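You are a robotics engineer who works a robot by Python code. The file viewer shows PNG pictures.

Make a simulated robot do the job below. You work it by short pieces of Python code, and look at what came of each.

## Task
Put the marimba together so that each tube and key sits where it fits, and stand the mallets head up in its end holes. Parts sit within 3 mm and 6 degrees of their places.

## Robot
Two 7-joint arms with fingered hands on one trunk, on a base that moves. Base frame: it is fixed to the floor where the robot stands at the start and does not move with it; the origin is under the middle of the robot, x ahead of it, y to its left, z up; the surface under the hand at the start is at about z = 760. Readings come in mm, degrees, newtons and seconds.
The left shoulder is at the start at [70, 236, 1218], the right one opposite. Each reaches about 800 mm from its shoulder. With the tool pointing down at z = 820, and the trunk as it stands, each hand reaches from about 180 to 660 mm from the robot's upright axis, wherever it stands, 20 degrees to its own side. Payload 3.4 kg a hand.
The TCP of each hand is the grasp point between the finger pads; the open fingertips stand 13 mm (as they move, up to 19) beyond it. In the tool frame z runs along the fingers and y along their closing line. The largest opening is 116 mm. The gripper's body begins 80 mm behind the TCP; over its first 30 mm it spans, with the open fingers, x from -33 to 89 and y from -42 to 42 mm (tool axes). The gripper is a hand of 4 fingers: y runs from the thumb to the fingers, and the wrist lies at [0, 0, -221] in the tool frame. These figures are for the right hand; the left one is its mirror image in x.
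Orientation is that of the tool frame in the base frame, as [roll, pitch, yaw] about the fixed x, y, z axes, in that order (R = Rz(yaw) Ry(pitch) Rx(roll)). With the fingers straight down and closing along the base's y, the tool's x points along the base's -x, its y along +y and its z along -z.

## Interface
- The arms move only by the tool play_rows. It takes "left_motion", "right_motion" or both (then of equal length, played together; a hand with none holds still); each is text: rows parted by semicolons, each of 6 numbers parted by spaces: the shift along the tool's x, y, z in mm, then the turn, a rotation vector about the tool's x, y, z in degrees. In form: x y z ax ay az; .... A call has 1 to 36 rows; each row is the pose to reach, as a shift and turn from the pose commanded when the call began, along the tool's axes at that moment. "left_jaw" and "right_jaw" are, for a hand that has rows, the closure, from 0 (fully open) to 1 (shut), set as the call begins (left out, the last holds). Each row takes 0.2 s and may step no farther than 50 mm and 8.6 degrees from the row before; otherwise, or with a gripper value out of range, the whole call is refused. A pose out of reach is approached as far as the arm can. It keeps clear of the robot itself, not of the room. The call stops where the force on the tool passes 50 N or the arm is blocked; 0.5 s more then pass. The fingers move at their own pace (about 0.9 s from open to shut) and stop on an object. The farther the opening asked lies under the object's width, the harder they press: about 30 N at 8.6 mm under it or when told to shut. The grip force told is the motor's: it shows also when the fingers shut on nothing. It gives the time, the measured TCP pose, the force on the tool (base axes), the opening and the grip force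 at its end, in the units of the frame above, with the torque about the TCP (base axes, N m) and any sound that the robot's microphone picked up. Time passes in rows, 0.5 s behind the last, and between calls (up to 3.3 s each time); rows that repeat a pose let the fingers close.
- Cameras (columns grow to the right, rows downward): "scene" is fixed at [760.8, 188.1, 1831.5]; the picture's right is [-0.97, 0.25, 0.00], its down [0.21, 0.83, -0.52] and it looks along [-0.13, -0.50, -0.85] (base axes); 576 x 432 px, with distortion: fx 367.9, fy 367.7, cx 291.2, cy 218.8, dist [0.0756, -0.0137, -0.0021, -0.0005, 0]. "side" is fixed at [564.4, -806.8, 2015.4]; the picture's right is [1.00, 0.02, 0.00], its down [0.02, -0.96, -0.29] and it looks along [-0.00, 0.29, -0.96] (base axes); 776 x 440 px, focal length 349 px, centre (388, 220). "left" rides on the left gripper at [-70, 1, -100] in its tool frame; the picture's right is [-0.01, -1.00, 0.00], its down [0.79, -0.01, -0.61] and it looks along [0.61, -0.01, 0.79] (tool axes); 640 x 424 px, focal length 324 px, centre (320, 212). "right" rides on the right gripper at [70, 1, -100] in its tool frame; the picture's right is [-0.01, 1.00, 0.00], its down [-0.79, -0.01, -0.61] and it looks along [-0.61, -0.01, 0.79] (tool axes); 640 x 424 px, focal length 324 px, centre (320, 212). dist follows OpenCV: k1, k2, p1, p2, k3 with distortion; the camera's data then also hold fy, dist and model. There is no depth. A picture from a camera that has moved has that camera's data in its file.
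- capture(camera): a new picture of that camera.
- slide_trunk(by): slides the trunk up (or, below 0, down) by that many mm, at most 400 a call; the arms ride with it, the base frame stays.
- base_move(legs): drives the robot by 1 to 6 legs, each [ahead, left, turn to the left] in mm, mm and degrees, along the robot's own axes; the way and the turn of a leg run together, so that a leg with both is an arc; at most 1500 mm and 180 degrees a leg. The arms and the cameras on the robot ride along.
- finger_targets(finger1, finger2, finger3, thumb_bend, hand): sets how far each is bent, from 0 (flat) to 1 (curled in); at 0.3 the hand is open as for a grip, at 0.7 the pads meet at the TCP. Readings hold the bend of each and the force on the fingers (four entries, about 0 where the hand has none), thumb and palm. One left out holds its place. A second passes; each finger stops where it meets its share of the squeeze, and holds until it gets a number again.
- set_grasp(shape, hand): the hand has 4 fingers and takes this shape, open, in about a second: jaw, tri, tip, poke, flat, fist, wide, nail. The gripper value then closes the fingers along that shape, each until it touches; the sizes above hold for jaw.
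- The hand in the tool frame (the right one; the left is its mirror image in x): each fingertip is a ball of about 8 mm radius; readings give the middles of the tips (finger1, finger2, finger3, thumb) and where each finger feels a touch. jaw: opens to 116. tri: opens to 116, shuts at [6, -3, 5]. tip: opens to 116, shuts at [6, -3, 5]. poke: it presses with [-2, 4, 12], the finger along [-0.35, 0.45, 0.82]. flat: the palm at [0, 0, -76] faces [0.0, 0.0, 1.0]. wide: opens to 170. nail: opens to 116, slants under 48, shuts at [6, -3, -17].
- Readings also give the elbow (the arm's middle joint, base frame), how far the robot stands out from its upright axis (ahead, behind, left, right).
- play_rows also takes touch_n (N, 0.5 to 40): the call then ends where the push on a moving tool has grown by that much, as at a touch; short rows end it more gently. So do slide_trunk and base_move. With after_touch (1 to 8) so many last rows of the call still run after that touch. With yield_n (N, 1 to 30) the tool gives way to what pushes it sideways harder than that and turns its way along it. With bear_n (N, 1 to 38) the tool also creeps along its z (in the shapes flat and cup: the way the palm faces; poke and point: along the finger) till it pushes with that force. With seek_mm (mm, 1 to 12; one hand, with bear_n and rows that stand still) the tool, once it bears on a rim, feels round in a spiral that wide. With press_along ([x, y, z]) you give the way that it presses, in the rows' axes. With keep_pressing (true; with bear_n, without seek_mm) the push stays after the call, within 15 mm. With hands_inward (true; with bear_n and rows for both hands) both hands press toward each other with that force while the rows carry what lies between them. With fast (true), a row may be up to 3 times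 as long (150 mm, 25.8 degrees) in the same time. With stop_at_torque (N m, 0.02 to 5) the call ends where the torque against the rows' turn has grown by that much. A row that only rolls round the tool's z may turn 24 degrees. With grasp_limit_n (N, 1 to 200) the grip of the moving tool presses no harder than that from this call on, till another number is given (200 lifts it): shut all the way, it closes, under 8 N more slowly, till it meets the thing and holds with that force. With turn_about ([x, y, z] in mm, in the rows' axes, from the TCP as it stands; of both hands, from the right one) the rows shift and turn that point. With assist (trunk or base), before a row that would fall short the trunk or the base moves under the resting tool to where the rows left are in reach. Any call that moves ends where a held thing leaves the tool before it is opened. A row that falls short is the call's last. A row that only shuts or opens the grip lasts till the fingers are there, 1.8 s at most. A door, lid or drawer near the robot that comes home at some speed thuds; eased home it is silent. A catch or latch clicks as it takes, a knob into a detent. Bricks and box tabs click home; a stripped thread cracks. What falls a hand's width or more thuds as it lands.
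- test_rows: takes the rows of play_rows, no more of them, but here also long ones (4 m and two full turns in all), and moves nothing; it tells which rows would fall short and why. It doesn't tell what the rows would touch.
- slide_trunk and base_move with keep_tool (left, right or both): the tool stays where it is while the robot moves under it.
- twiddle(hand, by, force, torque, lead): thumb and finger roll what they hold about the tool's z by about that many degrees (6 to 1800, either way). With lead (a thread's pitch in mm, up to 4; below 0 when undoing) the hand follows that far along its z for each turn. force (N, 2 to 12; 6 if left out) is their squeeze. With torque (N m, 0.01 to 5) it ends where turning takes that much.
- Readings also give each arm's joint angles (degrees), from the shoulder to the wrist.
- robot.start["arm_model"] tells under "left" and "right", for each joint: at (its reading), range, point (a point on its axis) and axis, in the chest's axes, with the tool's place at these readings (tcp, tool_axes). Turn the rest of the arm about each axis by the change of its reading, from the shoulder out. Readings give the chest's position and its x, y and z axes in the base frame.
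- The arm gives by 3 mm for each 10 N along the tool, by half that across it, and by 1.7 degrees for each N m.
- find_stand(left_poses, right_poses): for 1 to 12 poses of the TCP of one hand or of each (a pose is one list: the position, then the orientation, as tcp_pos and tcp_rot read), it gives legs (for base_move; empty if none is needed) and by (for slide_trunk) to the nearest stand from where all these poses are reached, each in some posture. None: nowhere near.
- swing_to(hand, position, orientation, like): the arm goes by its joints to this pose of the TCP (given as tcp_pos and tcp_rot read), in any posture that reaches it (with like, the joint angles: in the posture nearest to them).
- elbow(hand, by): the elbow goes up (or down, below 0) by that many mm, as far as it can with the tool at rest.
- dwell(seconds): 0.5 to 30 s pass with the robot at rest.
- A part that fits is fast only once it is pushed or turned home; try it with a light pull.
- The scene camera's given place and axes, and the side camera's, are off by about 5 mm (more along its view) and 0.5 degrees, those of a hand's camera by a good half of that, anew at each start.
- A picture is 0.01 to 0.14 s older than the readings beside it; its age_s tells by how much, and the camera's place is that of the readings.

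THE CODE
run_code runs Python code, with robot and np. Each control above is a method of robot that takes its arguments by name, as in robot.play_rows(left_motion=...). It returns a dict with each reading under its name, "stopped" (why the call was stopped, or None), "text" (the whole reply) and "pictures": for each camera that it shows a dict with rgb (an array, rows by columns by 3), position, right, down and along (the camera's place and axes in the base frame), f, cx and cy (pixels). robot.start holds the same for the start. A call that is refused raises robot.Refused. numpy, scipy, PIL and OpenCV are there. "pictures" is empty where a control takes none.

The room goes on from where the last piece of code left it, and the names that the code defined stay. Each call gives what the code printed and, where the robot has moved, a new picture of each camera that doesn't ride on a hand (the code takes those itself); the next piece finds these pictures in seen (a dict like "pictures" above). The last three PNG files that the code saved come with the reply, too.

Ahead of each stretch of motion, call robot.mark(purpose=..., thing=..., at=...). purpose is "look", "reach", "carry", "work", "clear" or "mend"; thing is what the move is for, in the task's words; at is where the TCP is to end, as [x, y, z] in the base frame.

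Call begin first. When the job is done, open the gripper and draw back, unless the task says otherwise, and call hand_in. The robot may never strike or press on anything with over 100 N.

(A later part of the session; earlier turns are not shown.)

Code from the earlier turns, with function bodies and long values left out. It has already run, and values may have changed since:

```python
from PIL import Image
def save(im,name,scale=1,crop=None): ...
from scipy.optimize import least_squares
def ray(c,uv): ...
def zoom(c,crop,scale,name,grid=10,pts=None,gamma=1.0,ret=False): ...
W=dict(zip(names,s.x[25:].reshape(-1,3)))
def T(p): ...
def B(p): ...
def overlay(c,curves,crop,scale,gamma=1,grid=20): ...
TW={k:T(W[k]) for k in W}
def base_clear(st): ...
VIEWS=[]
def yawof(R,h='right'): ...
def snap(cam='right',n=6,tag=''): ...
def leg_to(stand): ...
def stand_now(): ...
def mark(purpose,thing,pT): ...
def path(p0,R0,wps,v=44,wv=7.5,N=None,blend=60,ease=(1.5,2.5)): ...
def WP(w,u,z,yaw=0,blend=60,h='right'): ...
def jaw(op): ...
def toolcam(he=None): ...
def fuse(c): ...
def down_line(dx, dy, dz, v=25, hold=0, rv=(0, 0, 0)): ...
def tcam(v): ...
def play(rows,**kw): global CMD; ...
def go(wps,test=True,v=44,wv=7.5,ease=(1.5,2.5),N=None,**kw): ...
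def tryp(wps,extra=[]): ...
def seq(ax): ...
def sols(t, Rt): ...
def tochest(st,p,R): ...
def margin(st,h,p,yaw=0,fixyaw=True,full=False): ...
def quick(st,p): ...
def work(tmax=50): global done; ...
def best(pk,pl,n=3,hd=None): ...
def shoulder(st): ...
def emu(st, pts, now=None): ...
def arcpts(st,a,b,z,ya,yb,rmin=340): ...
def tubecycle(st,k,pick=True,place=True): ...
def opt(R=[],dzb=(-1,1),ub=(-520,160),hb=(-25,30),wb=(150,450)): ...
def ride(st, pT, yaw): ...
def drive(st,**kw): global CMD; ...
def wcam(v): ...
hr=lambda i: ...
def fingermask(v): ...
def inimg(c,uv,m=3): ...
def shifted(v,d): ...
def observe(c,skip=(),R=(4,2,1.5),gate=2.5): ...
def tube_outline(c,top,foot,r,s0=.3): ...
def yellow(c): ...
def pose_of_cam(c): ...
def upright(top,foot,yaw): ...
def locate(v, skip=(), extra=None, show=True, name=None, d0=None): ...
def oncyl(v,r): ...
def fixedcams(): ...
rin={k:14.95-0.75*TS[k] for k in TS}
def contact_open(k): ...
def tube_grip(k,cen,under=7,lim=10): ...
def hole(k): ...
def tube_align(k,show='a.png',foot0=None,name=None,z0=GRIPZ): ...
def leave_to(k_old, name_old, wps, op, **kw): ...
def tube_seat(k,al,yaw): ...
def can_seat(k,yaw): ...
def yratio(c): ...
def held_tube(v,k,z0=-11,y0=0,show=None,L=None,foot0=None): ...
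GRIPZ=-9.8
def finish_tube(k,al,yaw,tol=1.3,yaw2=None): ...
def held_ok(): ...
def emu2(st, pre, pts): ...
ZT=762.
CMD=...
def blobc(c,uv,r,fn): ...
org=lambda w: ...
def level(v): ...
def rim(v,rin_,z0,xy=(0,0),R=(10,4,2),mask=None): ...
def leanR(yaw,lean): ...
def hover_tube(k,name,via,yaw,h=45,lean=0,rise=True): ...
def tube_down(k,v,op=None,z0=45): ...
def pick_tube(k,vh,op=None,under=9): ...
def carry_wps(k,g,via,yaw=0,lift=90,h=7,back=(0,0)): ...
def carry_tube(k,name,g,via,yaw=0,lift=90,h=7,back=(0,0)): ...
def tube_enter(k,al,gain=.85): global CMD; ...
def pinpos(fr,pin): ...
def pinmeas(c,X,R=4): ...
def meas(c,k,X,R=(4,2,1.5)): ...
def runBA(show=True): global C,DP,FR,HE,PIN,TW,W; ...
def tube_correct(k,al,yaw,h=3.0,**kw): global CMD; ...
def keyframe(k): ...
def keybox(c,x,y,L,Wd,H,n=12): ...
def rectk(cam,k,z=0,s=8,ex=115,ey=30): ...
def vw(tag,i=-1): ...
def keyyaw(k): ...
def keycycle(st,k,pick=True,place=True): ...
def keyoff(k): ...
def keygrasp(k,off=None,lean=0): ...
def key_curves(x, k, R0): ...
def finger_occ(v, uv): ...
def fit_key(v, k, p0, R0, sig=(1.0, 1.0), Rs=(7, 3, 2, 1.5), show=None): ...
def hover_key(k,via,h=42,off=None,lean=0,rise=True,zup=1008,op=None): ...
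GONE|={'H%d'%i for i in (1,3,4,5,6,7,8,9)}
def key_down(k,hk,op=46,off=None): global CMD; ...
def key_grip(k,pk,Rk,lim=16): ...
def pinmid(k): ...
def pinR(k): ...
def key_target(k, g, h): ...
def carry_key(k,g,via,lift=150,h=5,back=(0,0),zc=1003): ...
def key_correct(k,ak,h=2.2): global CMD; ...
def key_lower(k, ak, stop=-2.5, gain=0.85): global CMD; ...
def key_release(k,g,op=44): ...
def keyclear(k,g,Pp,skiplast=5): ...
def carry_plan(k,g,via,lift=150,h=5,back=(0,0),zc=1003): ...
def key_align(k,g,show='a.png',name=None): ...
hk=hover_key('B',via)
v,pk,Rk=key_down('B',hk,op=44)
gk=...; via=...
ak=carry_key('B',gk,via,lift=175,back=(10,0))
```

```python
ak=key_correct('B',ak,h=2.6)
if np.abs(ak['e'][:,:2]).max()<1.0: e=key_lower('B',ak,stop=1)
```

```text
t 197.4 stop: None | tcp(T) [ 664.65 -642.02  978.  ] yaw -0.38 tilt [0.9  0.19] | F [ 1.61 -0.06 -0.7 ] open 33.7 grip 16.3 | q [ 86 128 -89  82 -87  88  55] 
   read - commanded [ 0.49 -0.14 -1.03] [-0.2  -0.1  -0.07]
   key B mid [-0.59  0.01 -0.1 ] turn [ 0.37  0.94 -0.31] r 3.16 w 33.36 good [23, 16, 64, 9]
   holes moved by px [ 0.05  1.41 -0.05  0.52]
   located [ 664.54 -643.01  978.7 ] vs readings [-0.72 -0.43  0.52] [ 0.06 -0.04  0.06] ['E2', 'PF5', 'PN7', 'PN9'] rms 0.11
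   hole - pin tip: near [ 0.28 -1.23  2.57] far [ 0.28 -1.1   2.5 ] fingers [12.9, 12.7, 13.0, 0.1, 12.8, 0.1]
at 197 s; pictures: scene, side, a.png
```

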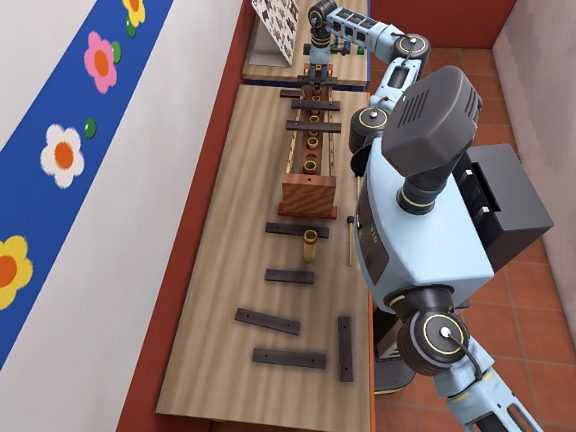

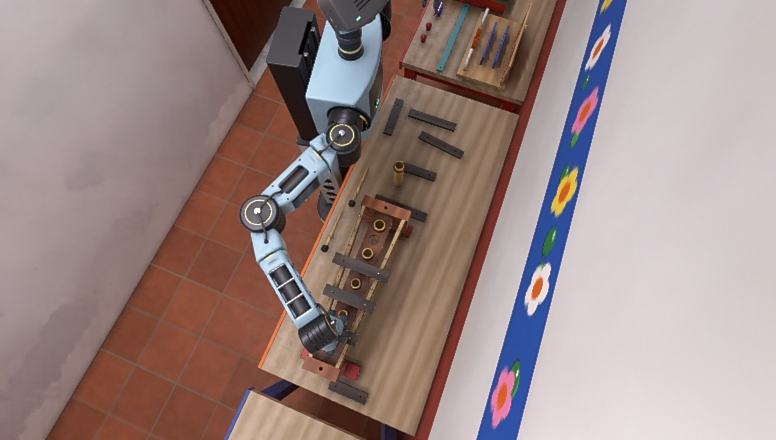

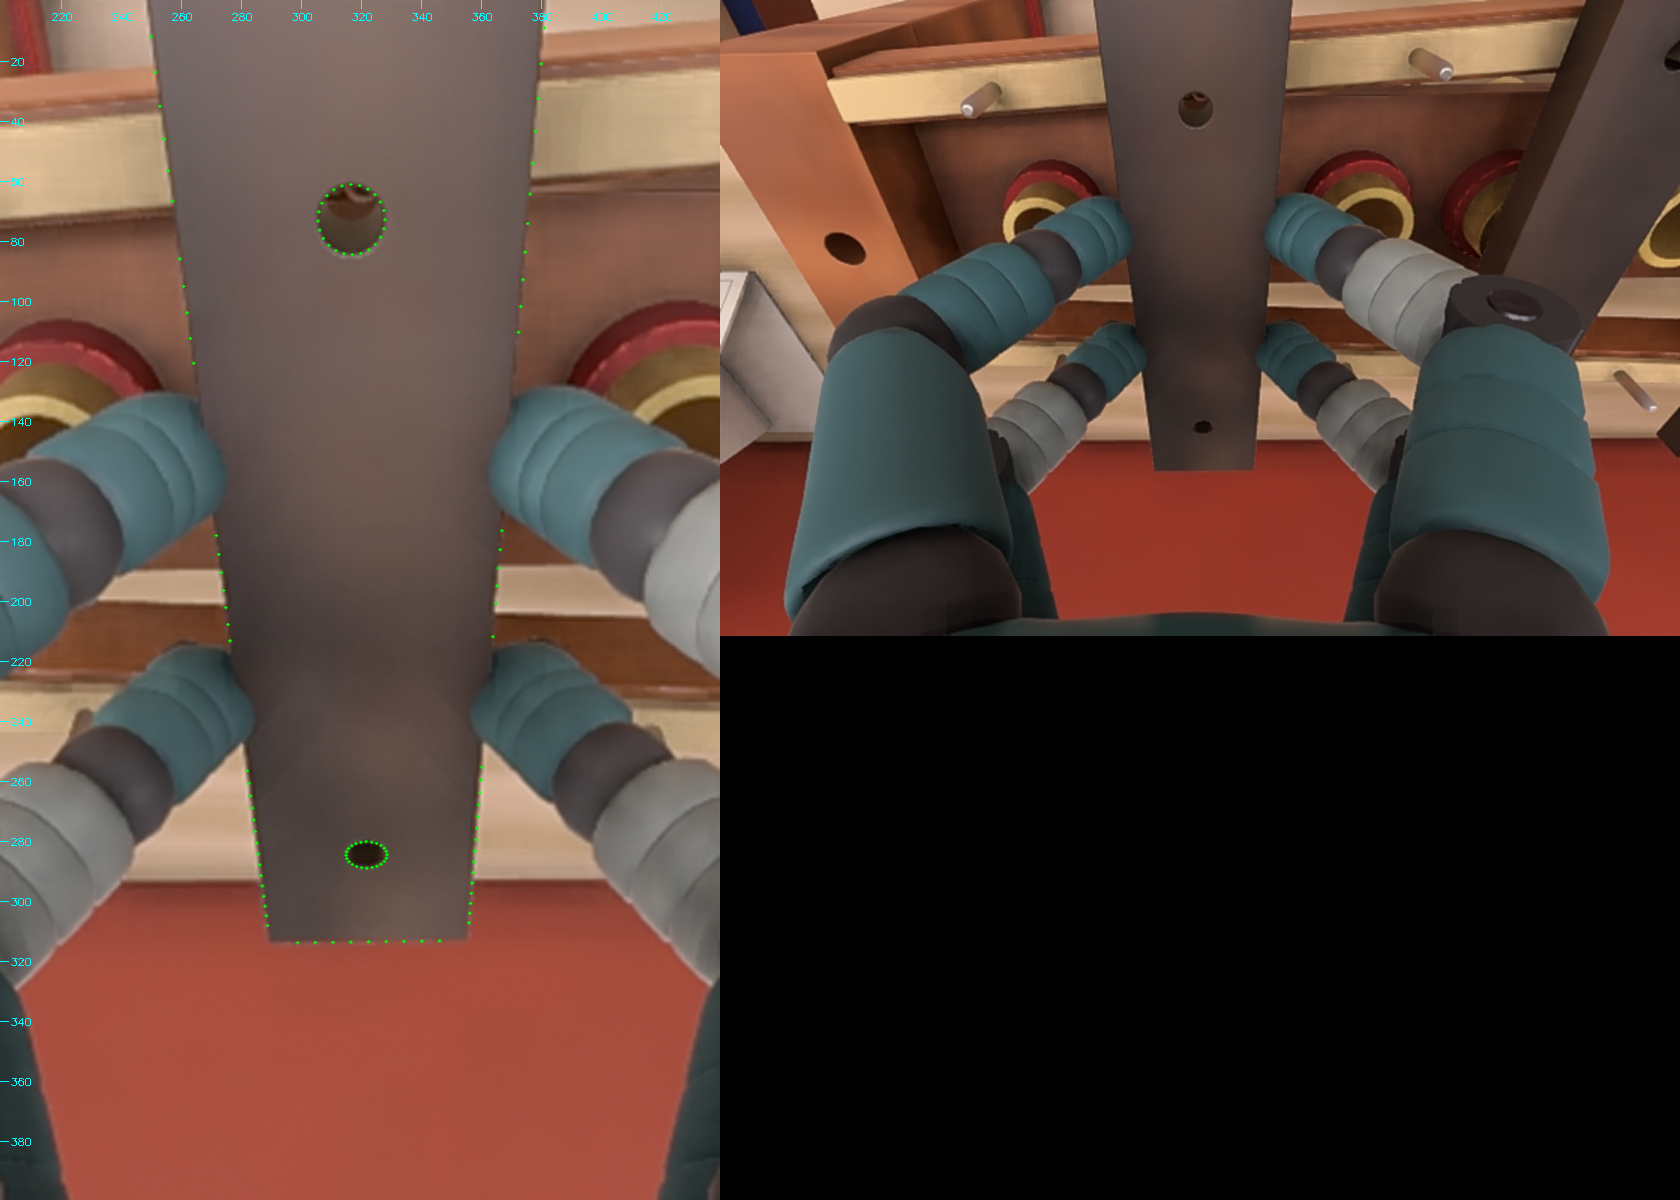

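```python
e=key_lower('B',ak,stop=1,gain=.95)
```

```text
t 199.6 stop: stopped in row 7 (right hand): the force on the tool changed by as much as was asked; the commanded pose now lies on the row's line, as far along as the tool got | tcp(T) [ 663.78 -639.89  963.  ] yaw -0.28 tilt [0.9 0.2] | F [ 0.69 -1.03 -0.1 ] open 33.7 grip 15.8 | q [ 86 129 -92  83 -87  85  55] 
   (wanted [ 664.26 -641.93  958.17] )
    ["stopped in row 7 (right hand): the force on the tool changed by as much as was asked; the commanded pose now lies on the row's line, as far along as the tool got"]
   key B mid [-0.71 -0.13  0.29] turn [ 0.11  1.05 -0.27] r 3.30 w 33.50 good [18, 9, 59, 8]
   located [ 663.67 -640.79  962.33] vs readings [-0.17  0.01 -0.3 ] [ 0.   -0.   -0.06] ['E2', 'PN7', 'PN9'] rms 0.02
   hole - pin tip [ -0.49   1.01 -14.08] [ -0.49   0.92 -14.38] moment [0.03, 0.04, -0.02]
at 200 s; pictures: scene, side, a.png
```

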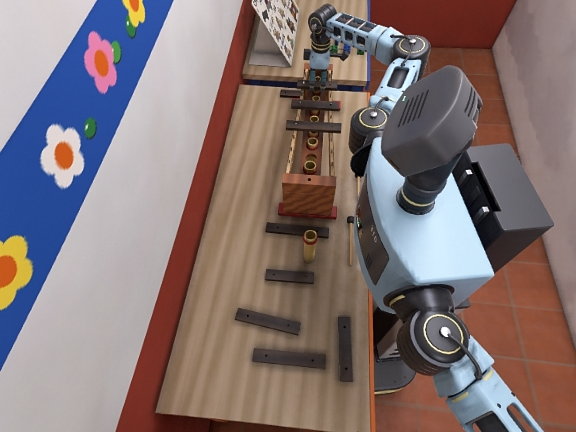

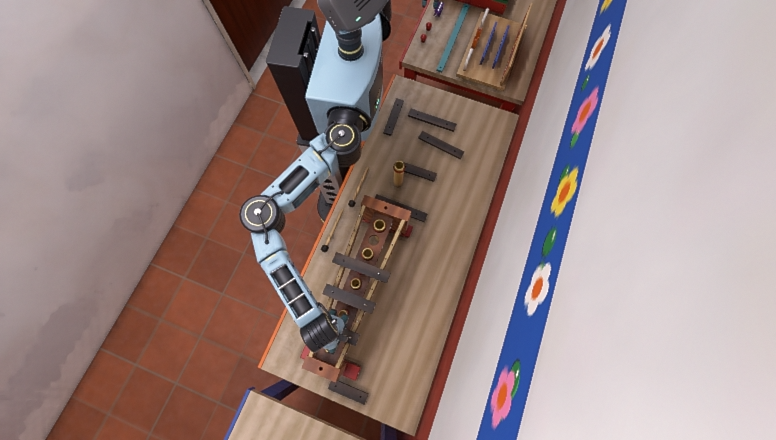

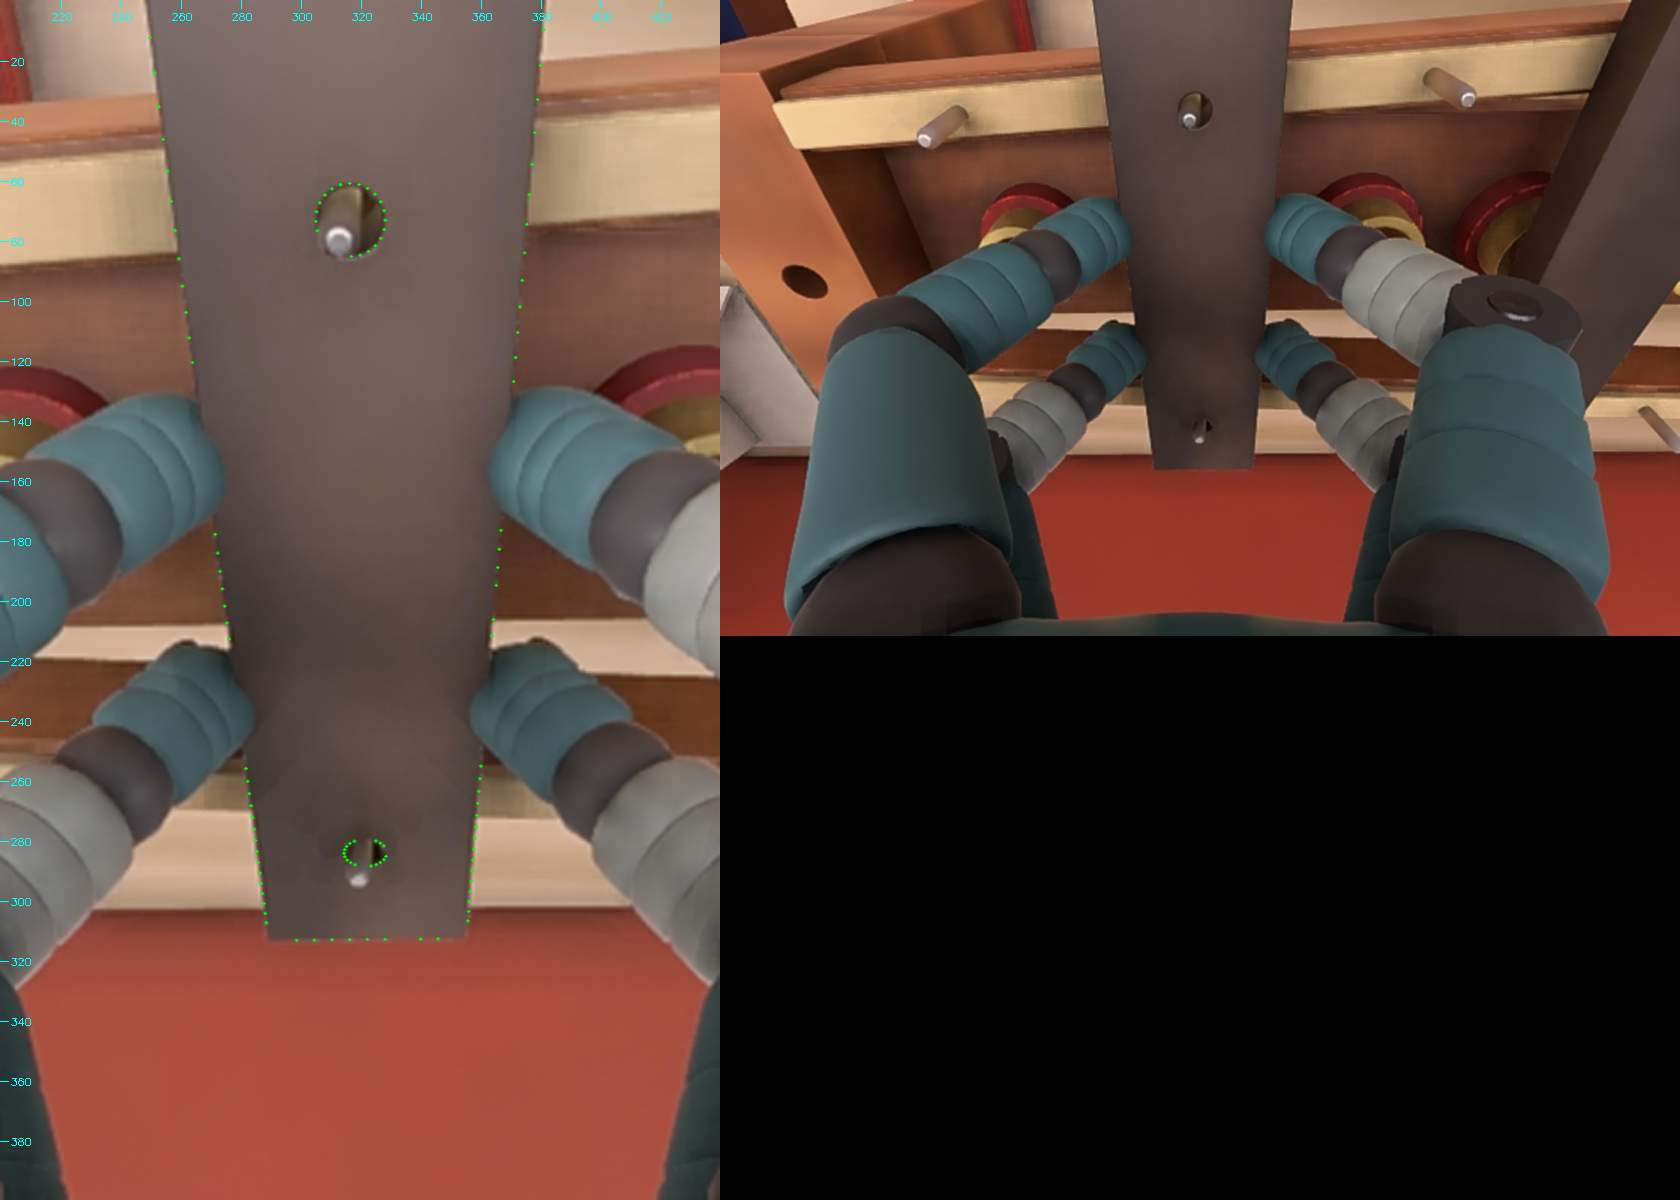

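```python
key_release('B',ak,op=44)
GONE.update({'PN8','PF8'})
```

```text
t 200.9 stop: None | tcp(T) [ 663.74 -639.48  963.3 ] yaw -0.28 tilt [0.9 0.2] | F [-0.56 -0.52  0.2 ] open 43.1 grip 0.0 | q [ 86 129 -92  83 -86  85  55] 
   read - commanded [0.06 1.32 0.97] [-0.05 -0.03  0.03]
   key B mid [-0.76 -0.59  0.79] turn [ 0.32  1.03 -0.26] r 3.30 w 33.60 good [19, 9, 75, 9]
   located [ 663.79 -640.38  962.63] vs readings [ 0.02 -0.02 -0.28] [ 0.02 -0.02 -0.13] ['E2', 'PN7', 'PN9'] rms 0.09
   released: hole - pin tip [ -0.3    0.99 -14.35] [ -0.3    0.78 -14.51] [0.0, 0.0, 0.0, 0.0, 0.0, 0.0]
at 201 s; pictures: scene, side, a.png
```

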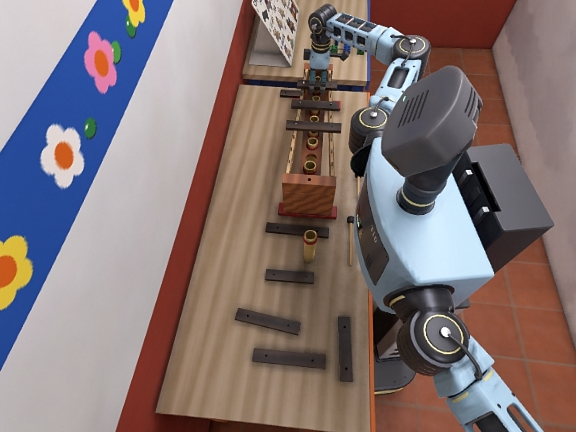

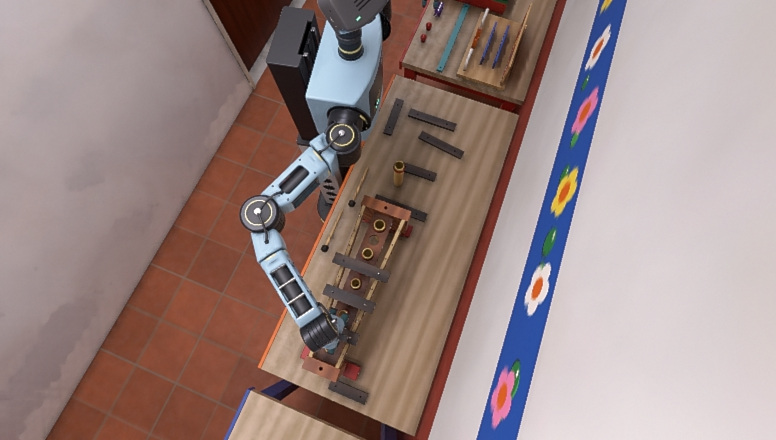

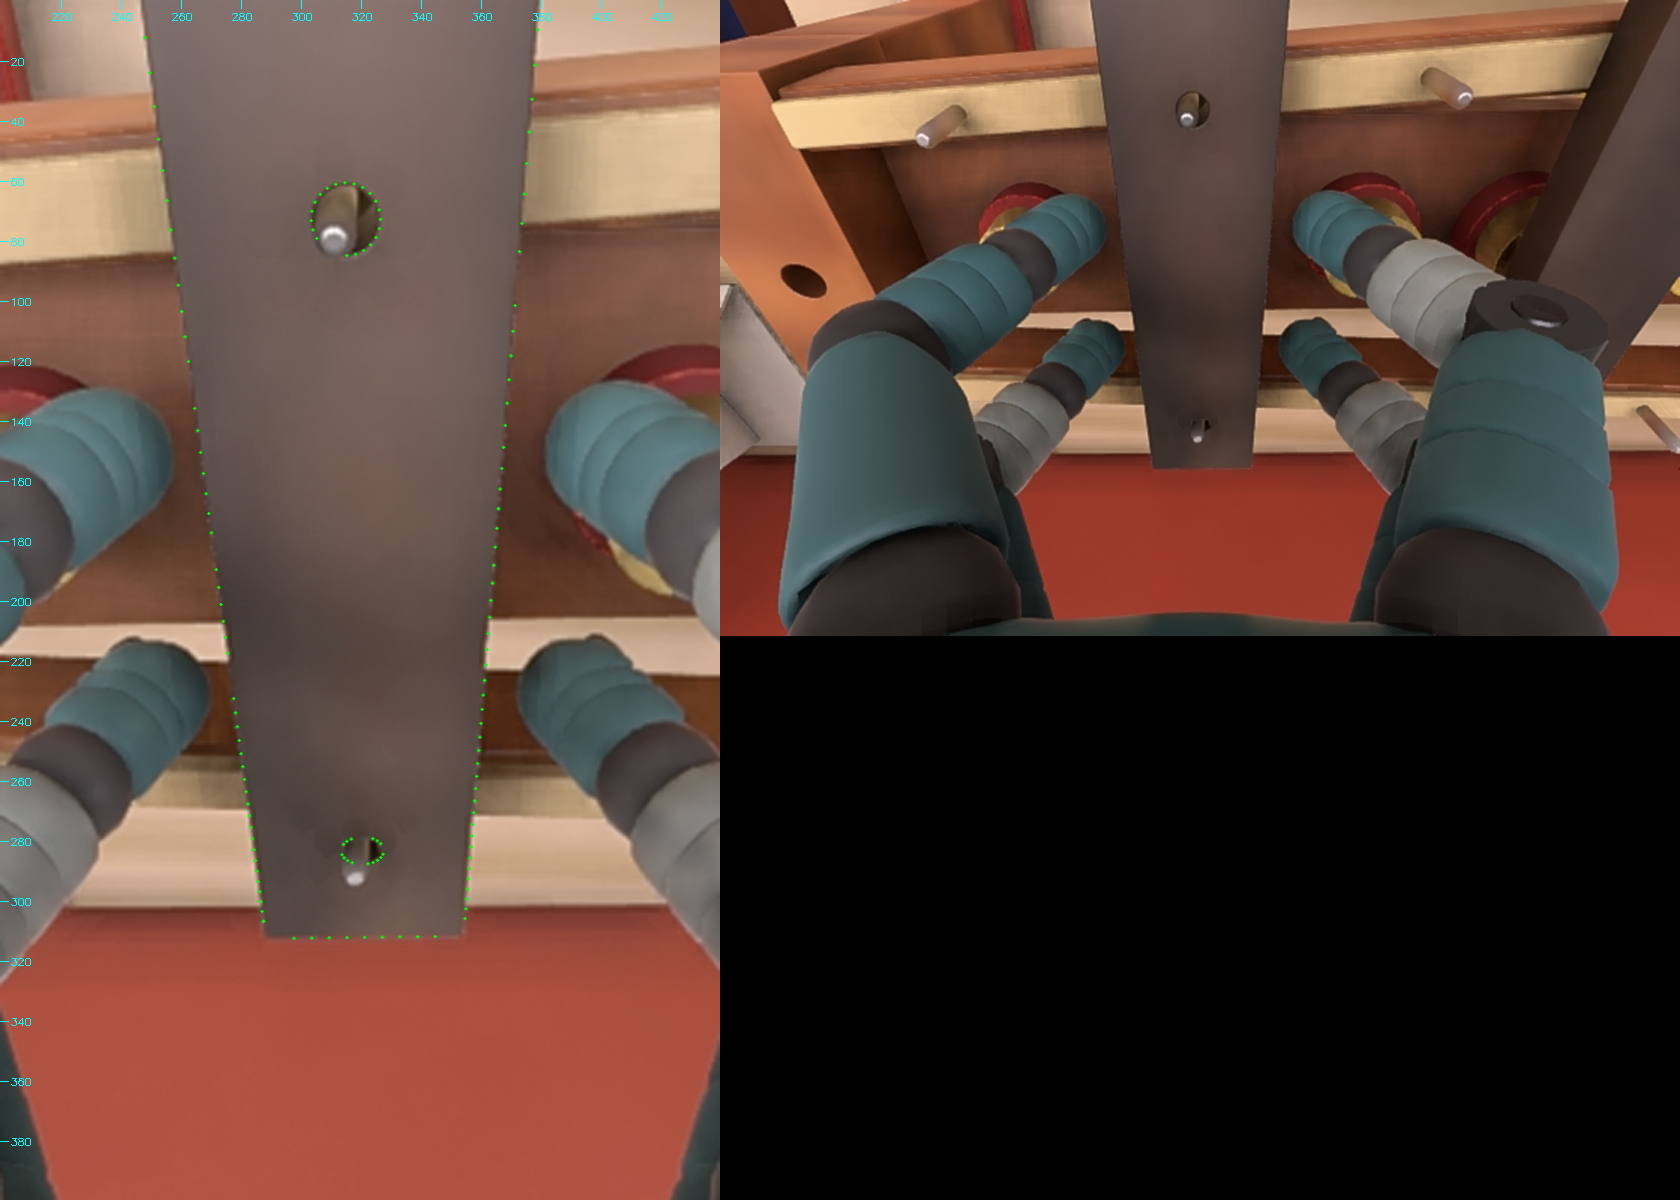

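```python
import time
p=T(CMD[0]); pre=[(p[0],p[1],1012,0)]
def short(s): return s if s=='ok' else s[:60]
t0=time.time()
for st in [(280,100,0,0),(260,80,0,0),(300,100,10,0),(300,120,0,0),(280,60,15,0),(260,130,10,0),(310,140,15,0),(310,100,20,0)]:
    sh=shoulder(st); res_=[]
    for k in ['T7','A','E','D','F','C']:
        pts=tubecycle(st,k) if k=='T7' else keycycle(st,k)
        mid=(sh[0]+330,sh[1]-200,1030,0)
        res_.append(k+':'+short(emu2(st,pre,[mid]+pts)))
    print(st,sh.round(0),'base %.0f'%base_clear(st),res_)
print(time.time()-t0)
```

```text
(280, 100, 0, 0) [ 347. -134.] base 37 ['T7:ok', 'A:ok', 'E:ok', 'D:ok', 'F:ok', 'C:ok']
(260, 80, 0, 0) [ 327. -154.] base 65 ['T7:ok', 'A:ok', "E:row 4, 5 (row 4: the arm would meet the robot's body; short ", 'D:ok', 'F:ok', 'C:ok']
(300, 100, 10, 0) [ 407. -119.] base 24 ['T7:ok', 'A:ok', 'E:ok', 'D:ok', 'F:ok', 'C:ok']
(300, 120, 0, 0) [ 367. -114.] base 9 ['T7:ok', 'A:ok', 'E:ok', 'D:ok', 'F:ok', 'C:ok']
(280, 60, 15, 0) [ 405. -149.] base 69 ['T7:ok', 'A:ok', 'E:ok', 'D:ok', 'F:ok', 'C:ok']
(260, 130, 10, 0) [367. -89.] base 36 ['T7:ok', 'A:ok', 'E:ok', 'D:ok', 'F:ok', 'C:row 9 (row 9: the arm is stretched; short by 26.0 mm and 0.0']
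(310, 140, 15, 0) [435. -69.] base -6 ['T7:row 3, 4, 5 (row 3: joint 4 at its end; short by 38.0 mm and', 'A:ok', 'E:row 4, 5 (row 4: joint 3, 7 at its end; short by 59.0 mm and', 'D:row 4, 5 (row 4: joint 3, 7 at its end; short by 104.0 mm an', 'F:row 3, 4, 5 (row 3: joint 4 at its end; short by 300.0 mm an', 'C:ok']
(310, 100, 20, 0) [453. -97.] base 24 ['T7:row 3, 4, 5, 6 (row 3: joint 4 at its end; short by 76.0 mm ', 'A:ok', 'E:row 4, 5 (row 4: joint 3, 7 at its end; short by 80.0 mm and', 'D:row 4, 5 (row 4: joint 3, 7 at its end; short by 151.0 mm an', 'F:row 3, 4, 5 (row 3: joint 4 at its end; short by 338.0 mm an', 'C:row 4, 5 (row 4: joint 2, 7 at its end; short by 126.0 mm an']
21.60800051689148
at 201 s; pictures: scene, side
```

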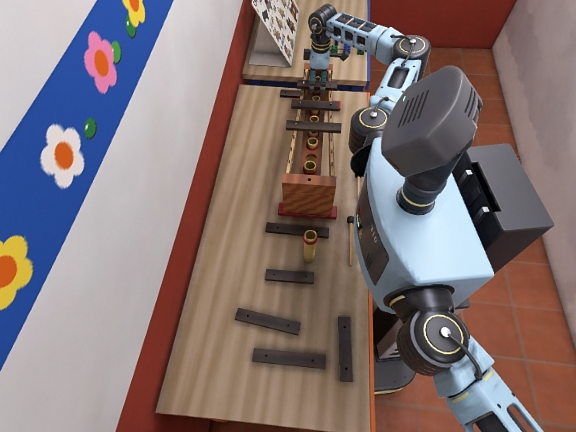

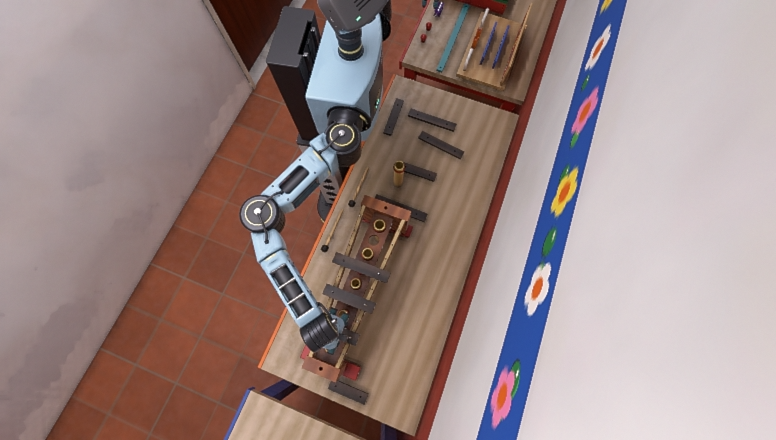

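```python
print(rin, TW['T7'])
for st in [(280,85,8,0),(275,75,10,0)]:
    sh=shoulder(st); res_=[]
    for k in ['T7','A','E','D','F','C']:
        q=TW['T7']; zc=980+q[2]-ZT
        pts=[(q[0],q[1],1020,90),(q[0],q[1],q[2]-10,90),(q[0],q[1],q[2]+100,90),(675,-200,zc+15,90),(665,-342,zc+15,90),(665,-342,933,90),(665,-342,1010,90),(690,-150,1010,0),(694,-140,775,0)] if k=='T7' else keycycle(st,k)
        mid=(sh[0]+330,sh[1]-200,1030,0)
        res_.append(k+':'+short(emu2(st,pre,[mid]+pts)))
    print(st,sh.round(0),'base %.0f'%base_clear(st),res_)
tags=[(i,v['tag']) for i,v in enumerate(VIEWS)]; print(tags[-22:])
vb=[v for v in VIEWS if v['tag']=='hover KB'][-1]
tc=toolcam()
a=overlay(tc|{'rgb':vb['rgb']},[],(0,100,640,424),2,gamma=.6,grid=20)
Image.fromarray(a).save('a.png')
```

```text
{'T1': 14.95, 'T7': 14.2, 'T8': 13.45, 'T6': 12.7, 'T4': 11.95, 'T3': 11.2, 'T9': 10.45, 'T5': 9.7, 'T2': 8.95} [649.48 -62.27 915.99]
(280, 85, 8, 0) [ 379. -137.] base 48 ['T7:ok', 'A:ok', 'E:ok', 'D:ok', 'F:ok', 'C:ok']
(275, 75, 10, 0) [ 382. -144.] base 59 ['T7:ok', 'A:ok', 'E:ok', 'D:ok', 'F:ok', 'C:ok']
[(70, 'at KH'), (71, 'grip KH'), (72, 'KH over pins'), (73, 'KH over pins'), (74, 'KH over pins'), (75, 'KH down'), (76, 'KH let go'), (77, 'hover KG'), (78, 'at KG'), (79, 'grip KG'), (80, 'KG over pins'), (81, 'KG over pins'), (82, 'KG over pins'), (83, 'KG down'), (84, 'KG let go'), (85, 'hover KB'), (86, 'at KB'), (87, 'grip KB'), (88, 'KB over pins'), (89, 'KB over pins'), (90, 'KB down'), (91, 'KB let go')]
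at 201 s; pictures: scene, side, a.png
```

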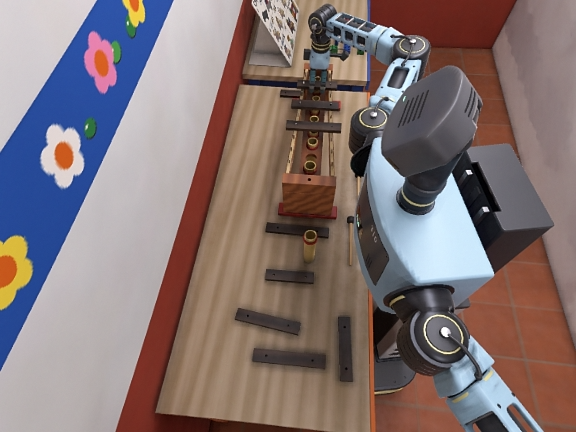

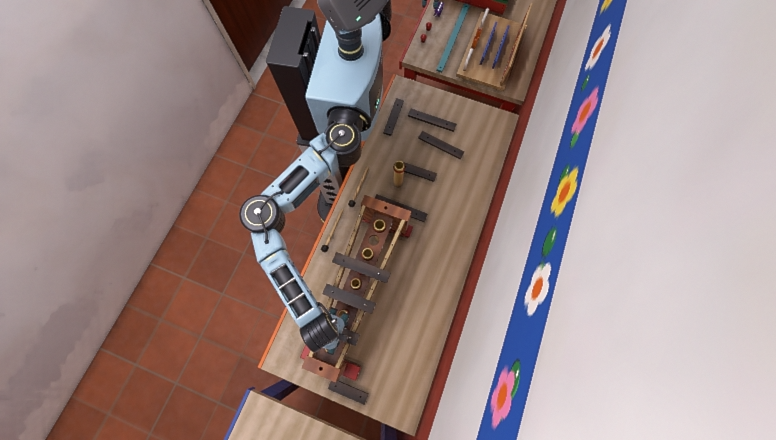

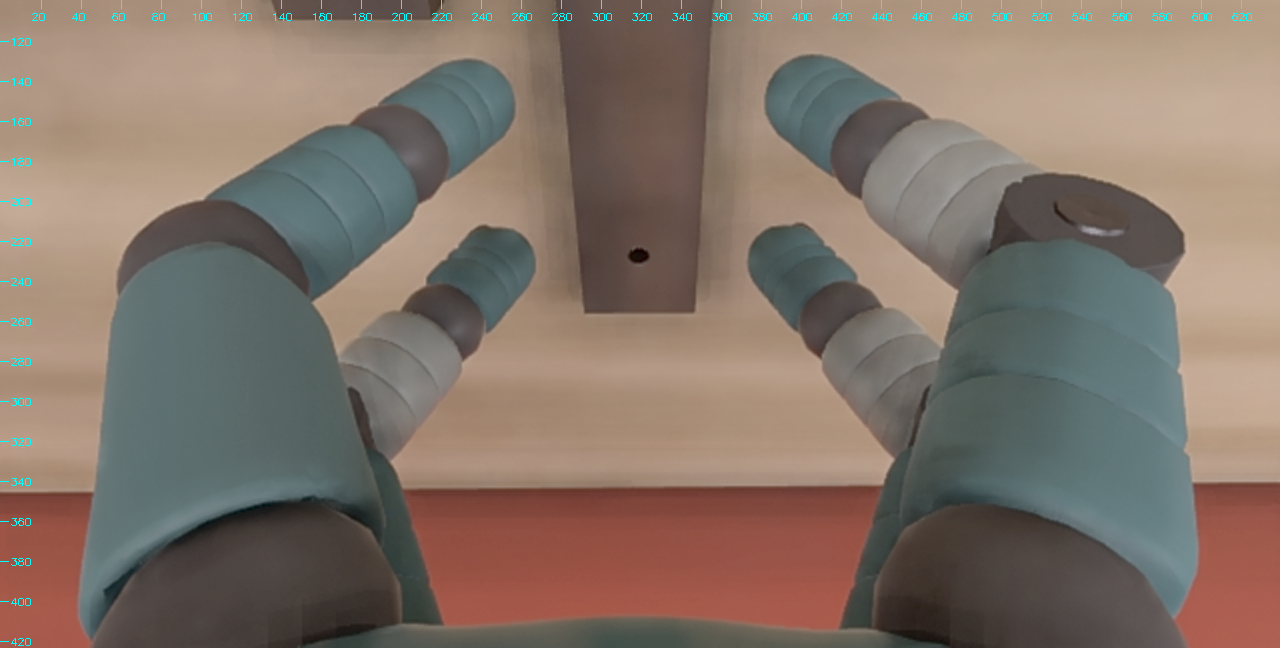

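```python
def sph(pxs,x=19,r0=10):
    d=ray(tc,np.array(pxs,float)); o=tc['position']
    def f(p):
        q=np.array([x,p[0],p[1]])-o; return np.linalg.norm(q-(d@q)[:,None]*d,axis=1)-p[2]
    s=least_squares(f,[-48,-40,r0]); return s.x,np.abs(s.fun).max()
print(sph([(58,238),(63,220),(80,205),(102,199),(125,205),(145,222),(153,243)]))
ops=[(i,v['tag'],round(float(np.abs(v['tips'][:,1]).mean()),1)) for i,v in enumerate(VIEWS) if v.get('cam')=='right']; print(ops)
```

```text
(array([-50.42, -40.63,   9.46]), np.float64(0.4318705650616952))
[(0, 'stand1', 65.8), (1, 'hover T1', 30.1), (2, 'at T1', 30.1), (3, 'grip T1', 13.9), (4, 'T1 over hole', 13.9), (5, 'T1 high over hole', 13.1), (6, 'T1 just over hole', 12.1), (7, 'T1 just over hole', 12.1), (8, 'T1 entering', 11.9), (9, 'T1 seated', 11.8), (10, 'T1 let go', 22.3), (11, 'hover T8', 22.1), (12, 'at T8', 28.8), (13, 'grip T8', 16.7), (14, 'T8 over hole', 16.8), (15, 'T8 over hole', 17.2), (16, 'T8 over hole', 17.2), (17, 'T8 entering', 17.2), (18, 'T8 seated', 17.1), (19, 'T8 let go', 22.4), (20, 'hover T9', 24.9), (21, 'at T9', 24.9), (22, 'grip T9', 12.4), (23, 'T9 over hole', 11.3), (24, 'T9 entering', 11.2), (25, 'T9 seated', 11.2), (26, 'T9 let go', 27.9), (27, 'hover T6', 27.1), (28, 'at T6', 27.1), (29, 'grip T6', 16.0), (30, 'T6 over hole', 15.4), (31, 'T6 over hole', 15.4), (32, 'T6 over hole', 15.4), (33, 'T6 entering', 15.4), (34, 'T6 seated', 14.9), (35, 'T6 let go', 19.1), (36, 'hover T5', 22.9), (37, 'at T5', 22.9), (38, 'grip T5', 10.0), (39, 'T5 over hole', 9.5), (40, 'T5 over hole', 9.5), (41, 'T5 entering', 9.5), (42, 'T5 seated', 9.5), (43, 'T5 let go', 22.9), (44, 'stand C', 23.1), (45, 'hover T4', 23.1), (46, 'at T4', 25.8), (47, 'grip T4', 14.6), (48, 'T4 over hole', 13.9), (49, 'T4 over hole',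 14.3), (50, 'T4 entering', 14.4), (51, 'T4 seated', 14.2), (52, 'T4 let go', 23.6), (53, 'hover T3', 22.8), (54, 'at T3', 25.1), (55, 'grip T3', 13.2), (56, 'T3 over hole', 13.4), (57, 'T3 over hole', 13.4), (58, 'T3 entering', 13.1), (59, 'T3 seated', 13.0), (60, 'T3 let go', 21.7), (61, 'hover T2', 22.8), (62, 'at T2', 22.8), (63, 'grip T2', 6.8), (64, 'T2 over hole', 9.1), (65, 'T2 over hole', 9.1), (66, 'T2 entering', 9.1), (67, 'T2 seated', 9.1), (68, 'T2 let go', 18.8), (69, 'hover KH', 18.8), (70, 'at KH', 30.9), (71, 'grip KH', 22.1), (72, 'KH over pins', 22.1), (73, 'KH over pins', 22.1), (74, 'KH over pins', 22.1), (75, 'KH down', 22.6), (76, 'KH let go', 28.7), (77, 'hover KG', 29.5), (78, 'at KG', 29.6), (79, 'grip KG', 22.5), (80, 'KG over pins', 22.5), (81, 'KG over pins', 22.5), (82, 'KG over pins', 22.5), (83, 'KG down', 22.6), (84, 'KG let go', 30.1), (85, 'hover KB', 30.1), (86, 'at KB', 30.1), (87, 'grip KB', 22.3), (88, 'KB over pins', 22.3), (89, 'KB over pins', 22.3), (90, 'KB down', 22.3), (91, 'KB let go', 30.3)]
at 201 s; pictures: none, as the robot has not moved
```

```python
ims_=[zoom(VIEWS[i],(0,100,320,424),2,None,grid=20,gamma=.6,ret=True) for i in (0,87,63)]
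Image.fromarray(np.hstack(ims_)).save('a.png')
```

```text
at 201 s; pictures: a.png
```

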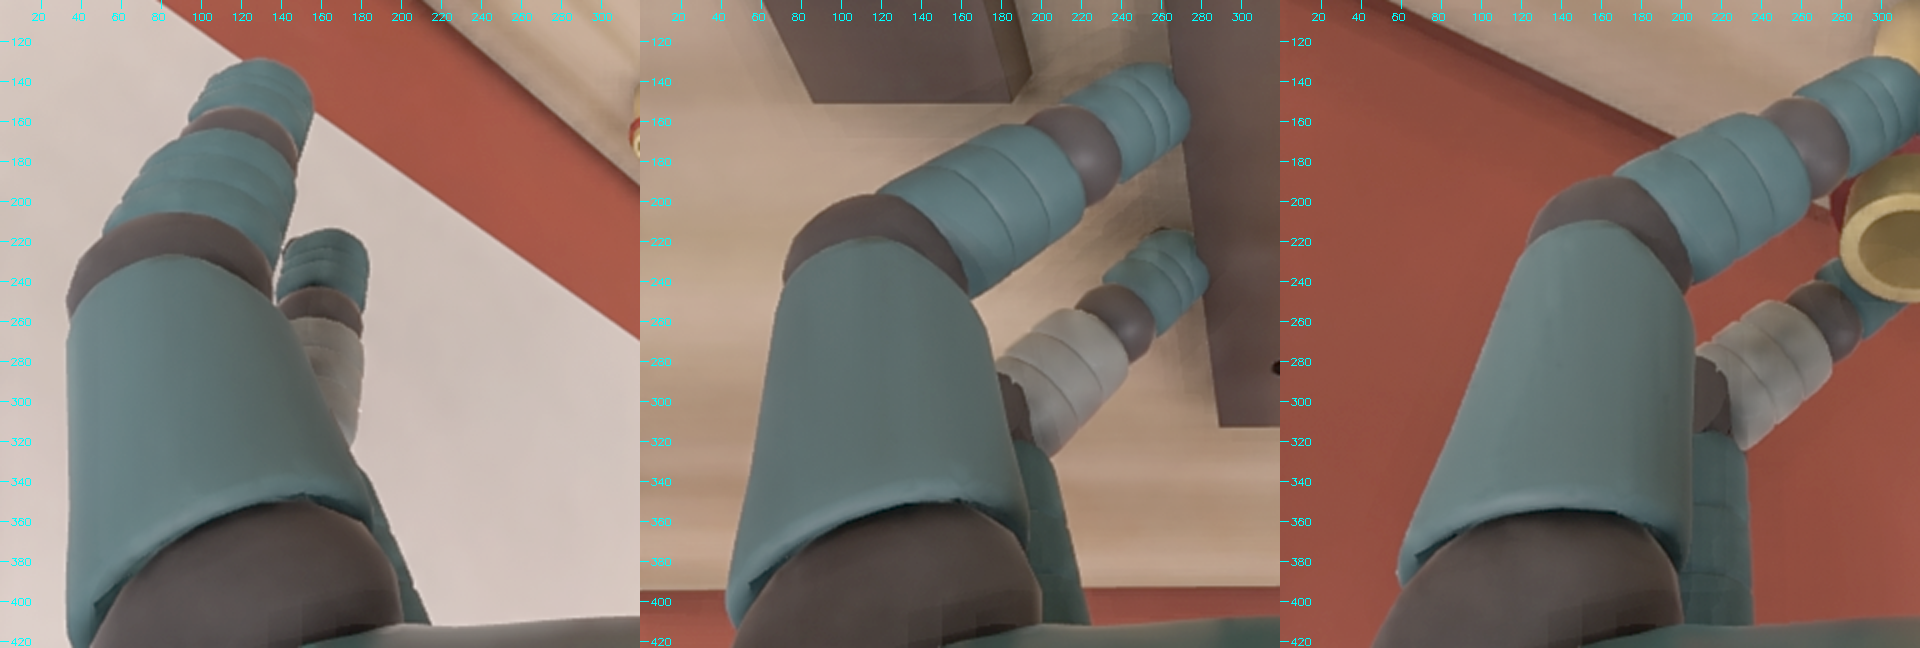

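```python
print(sph([(33,250),(40,228),(60,211),(85,205),(110,210),(130,227),(137,247)]),sph([(71,238),(78,215),(95,200),(116,196),(138,202),(156,222),(165,245)]))
stD=(278,82,8,0); q=TW['T7']
qr,yr=ride(stD,[q[0],q[1],1010],90); print(qr,yr,leg_to(stD),stand_now())
p=T(CMD[0])
wps=[(B([p[0],p[1],1012]),CMD[1],45),WP(790,-400,1015,40,130),WP(qr[0],qr[1],1010,yr)]
t=tryp(wps); print(t)
Pp=path(CMD[0],CMD[1],wps); print(np.array([np.r_[T(a),yawof(b)] for a,b in Pp]).round(0))
if 'every row' in t[1]:
    mark('reach','last tube',[q[0],q[1],q[2]-10])
    go(wps,right_jaw=jaw(43))
```

```text
(array([-53.49, -43.11,   9.73]), np.float64(0.20696471627559632)) (array([-47.97, -39.7 ,   9.59]), np.float64(0.8725756938791438))
[ 794.45  -90.26 1010.  ] 93.31546871471136 [-126.98447674181858, 72.05364731141036, -3.3154687147113595] [415.25  32.28  11.32]
(17, 'every row is in reach')
[[ 664. -640.  976.   -0.]
 [ 674. -621. 1008.   -0.]
 [ 687. -597. 1013.    7.]
 [ 706. -560. 1013.   13.]
 [ 725. -523. 1013.   19.]
 [ 744. -485. 1014.   26.]
 [ 760. -447. 1014.   32.]
 [ 773. -407. 1014.   38.]
 [ 782. -368. 1014.   45.]
 [ 788. -329. 1014.   52.]
 [ 791. -289. 1013.   59.]
 [ 792. -248. 1013.   66.]
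 [ 793. -207. 1012.   73.]
 [ 793. -165. 1011.   80.]
 [ 794. -123. 1011.   88.]
 [ 794.  -99. 1010.   92.]
 [ 794.  -90. 1010.   93.]]
t 205.5 stop: None | tcp(T) [ 797.5   -90.57 1012.8 ] yaw 92.82 tilt [0.19 0.11] | F [0.73 0.05 0.1 ] open 43.4 grip 0.1 | q [ 82  62 -76 133 -88  97  78] 
   read - commanded [ 3.05 -0.31  2.8 ] [ 0.11 -0.19 -0.5 ]
at 206 s; pictures: scene, side
```

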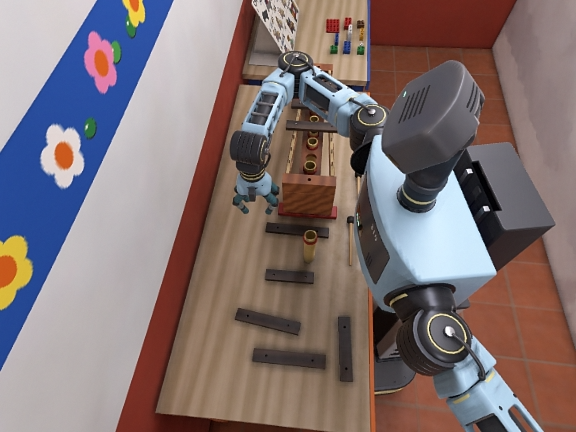

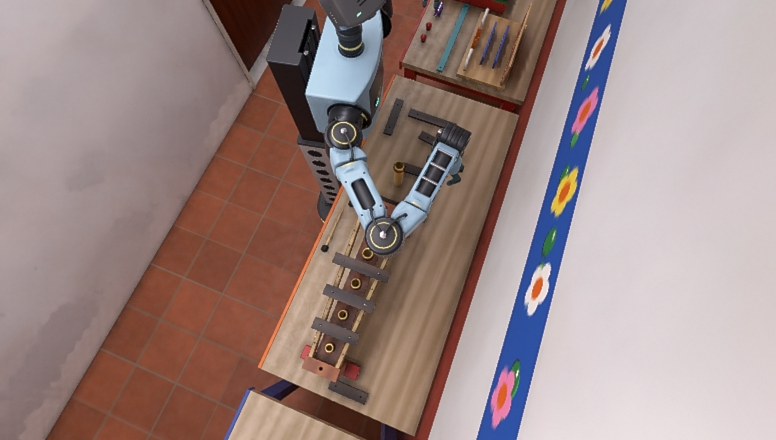

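```python
sn=stand_now(); print([round(base_clear(sn+(np.array(stD[:3])-sn)*t)) for t in np.linspace(0,1,6)])
drive(stD)
v=snap(tag='stand D'); save(v['rgb'],'a.png',2); pp,RR,cc=locate(v)
m=RR.T@(W['T7']-pp); print(m, rim(v,rin['T7'],m[2],m[:2])[0])
```

```text
[58, 49, 42, 40, 43, 51]
t 207.3 stop: None | tcp(T) [ 648.65  -59.36 1012.8 ] yaw 89.52 tilt [0.1 0.1] | F [0.11 0.57 0.1 ] open 43.4 grip 0.1 | q [ 82  62 -76 133 -88  97  78] 
stand [276.49  80.39   7.92]
   located [ 648.86  -60.24 1013.35] vs readings [-0.08 -0.8  -0.11] [-0.03  0.07  0.04] ['KC1', 'KD1', 'KD2', 'KE1', 'KE2', 'T7'] rms 0.12
[ 1.99 -0.59 97.36] [ 1.42 -0.53 99.01]
at 207 s; pictures: scene, side, a.png
```

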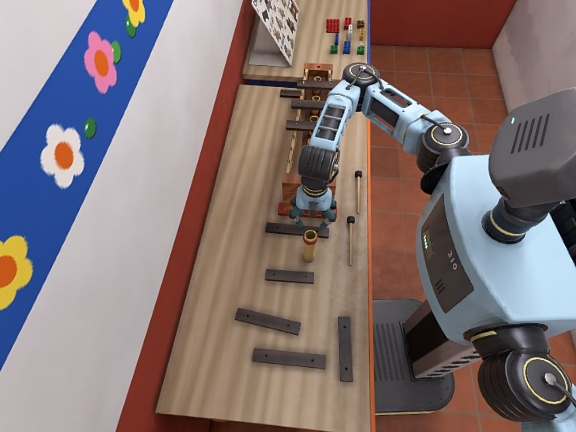

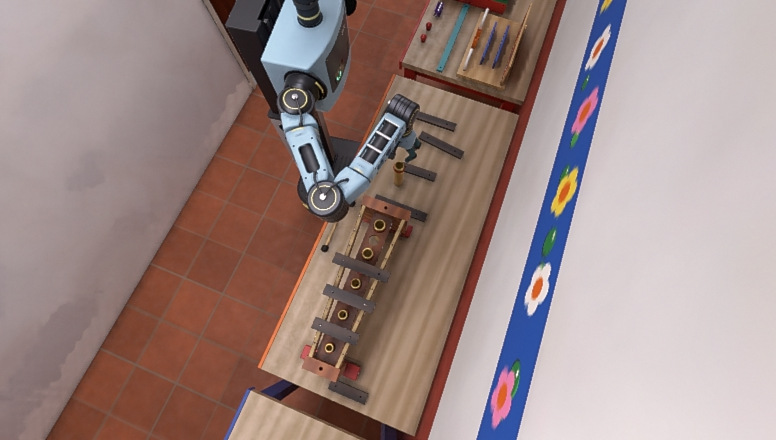

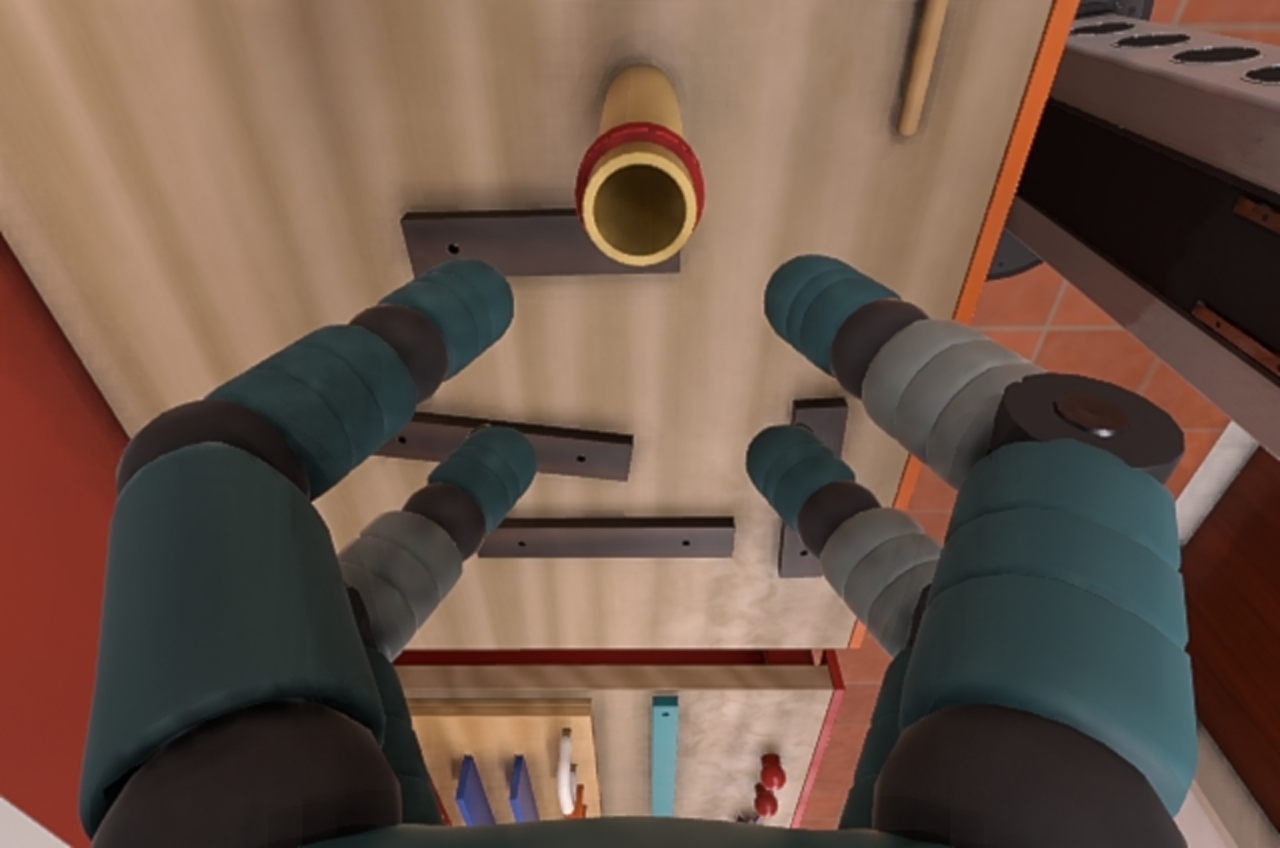

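```python
v2,cen=tube_down('T7',v,None,z0=98)
if np.hypot(cen[0],cen[1])<3.5 and abs(cen[2]-GRIPZ)<4:
    v2=tube_grip('T7',cen,9); save(v2['rgb'],'a.png',2)
    g7=held_tube(v2,'T7',z0=GRIPZ-1.5,y0=0,foot0=level(v2)[:2,2]*(TW['T7'][2]-ZT-10)); print(g7,held_ok())
else: save(v2['rgb'],'a.png',2)
```

```text
t 209.2 stop: None | tcp(T) [650.88 -61.74 907.3 ] yaw 89.52 tilt [0.  0.1] | F [0.75 0.27 0.7 ] open 43.4 grip 0.0 | q [  70   62  -85  131 -106   86   76] 
   read - commanded [ 1.5  -0.64  2.42] [0.  0.1 0. ]
   rim in tool [-0.6   0.85 -9.84]
t 210.1 stop: None | tcp(T) [650.92 -61.84 907.2 ] yaw 89.52 tilt [0.  0.1] | F [-0.3  -0.64  0.1 ] open 25.7 grip 9.5 | q [  70   62  -85  131 -106   86   76] 
   read - commanded [ 1.54 -0.73  2.32] [0.  0.1 0. ]
    28.477522413012174 [6.9, 6.3, 6.9, 0.0, 6.4, 0.0] [[19.8, 17.1, 3.2], [-18.6, 18.0, 4.1], [-19.4, -17.7, 2.8], [19.1, -18.1, 3.4]] [[15.3, 13.9, 3.1], [-13.8, 13.8, 5.0], [-15.0, -14.3, 2.8], [14.4, -14.6, 2.8]]
   top [  0.47  -0.06 -10.75] foot [ -0.16  -0.43 143.24] r 17.30 n 37 (arc 15) res 0.12
(array([  0.47,  -0.06, -10.75]), array([ -0.16,  -0.43, 143.24]), np.float64(17.302891537987502)) True
at 210 s; pictures: scene, side, a.png
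```

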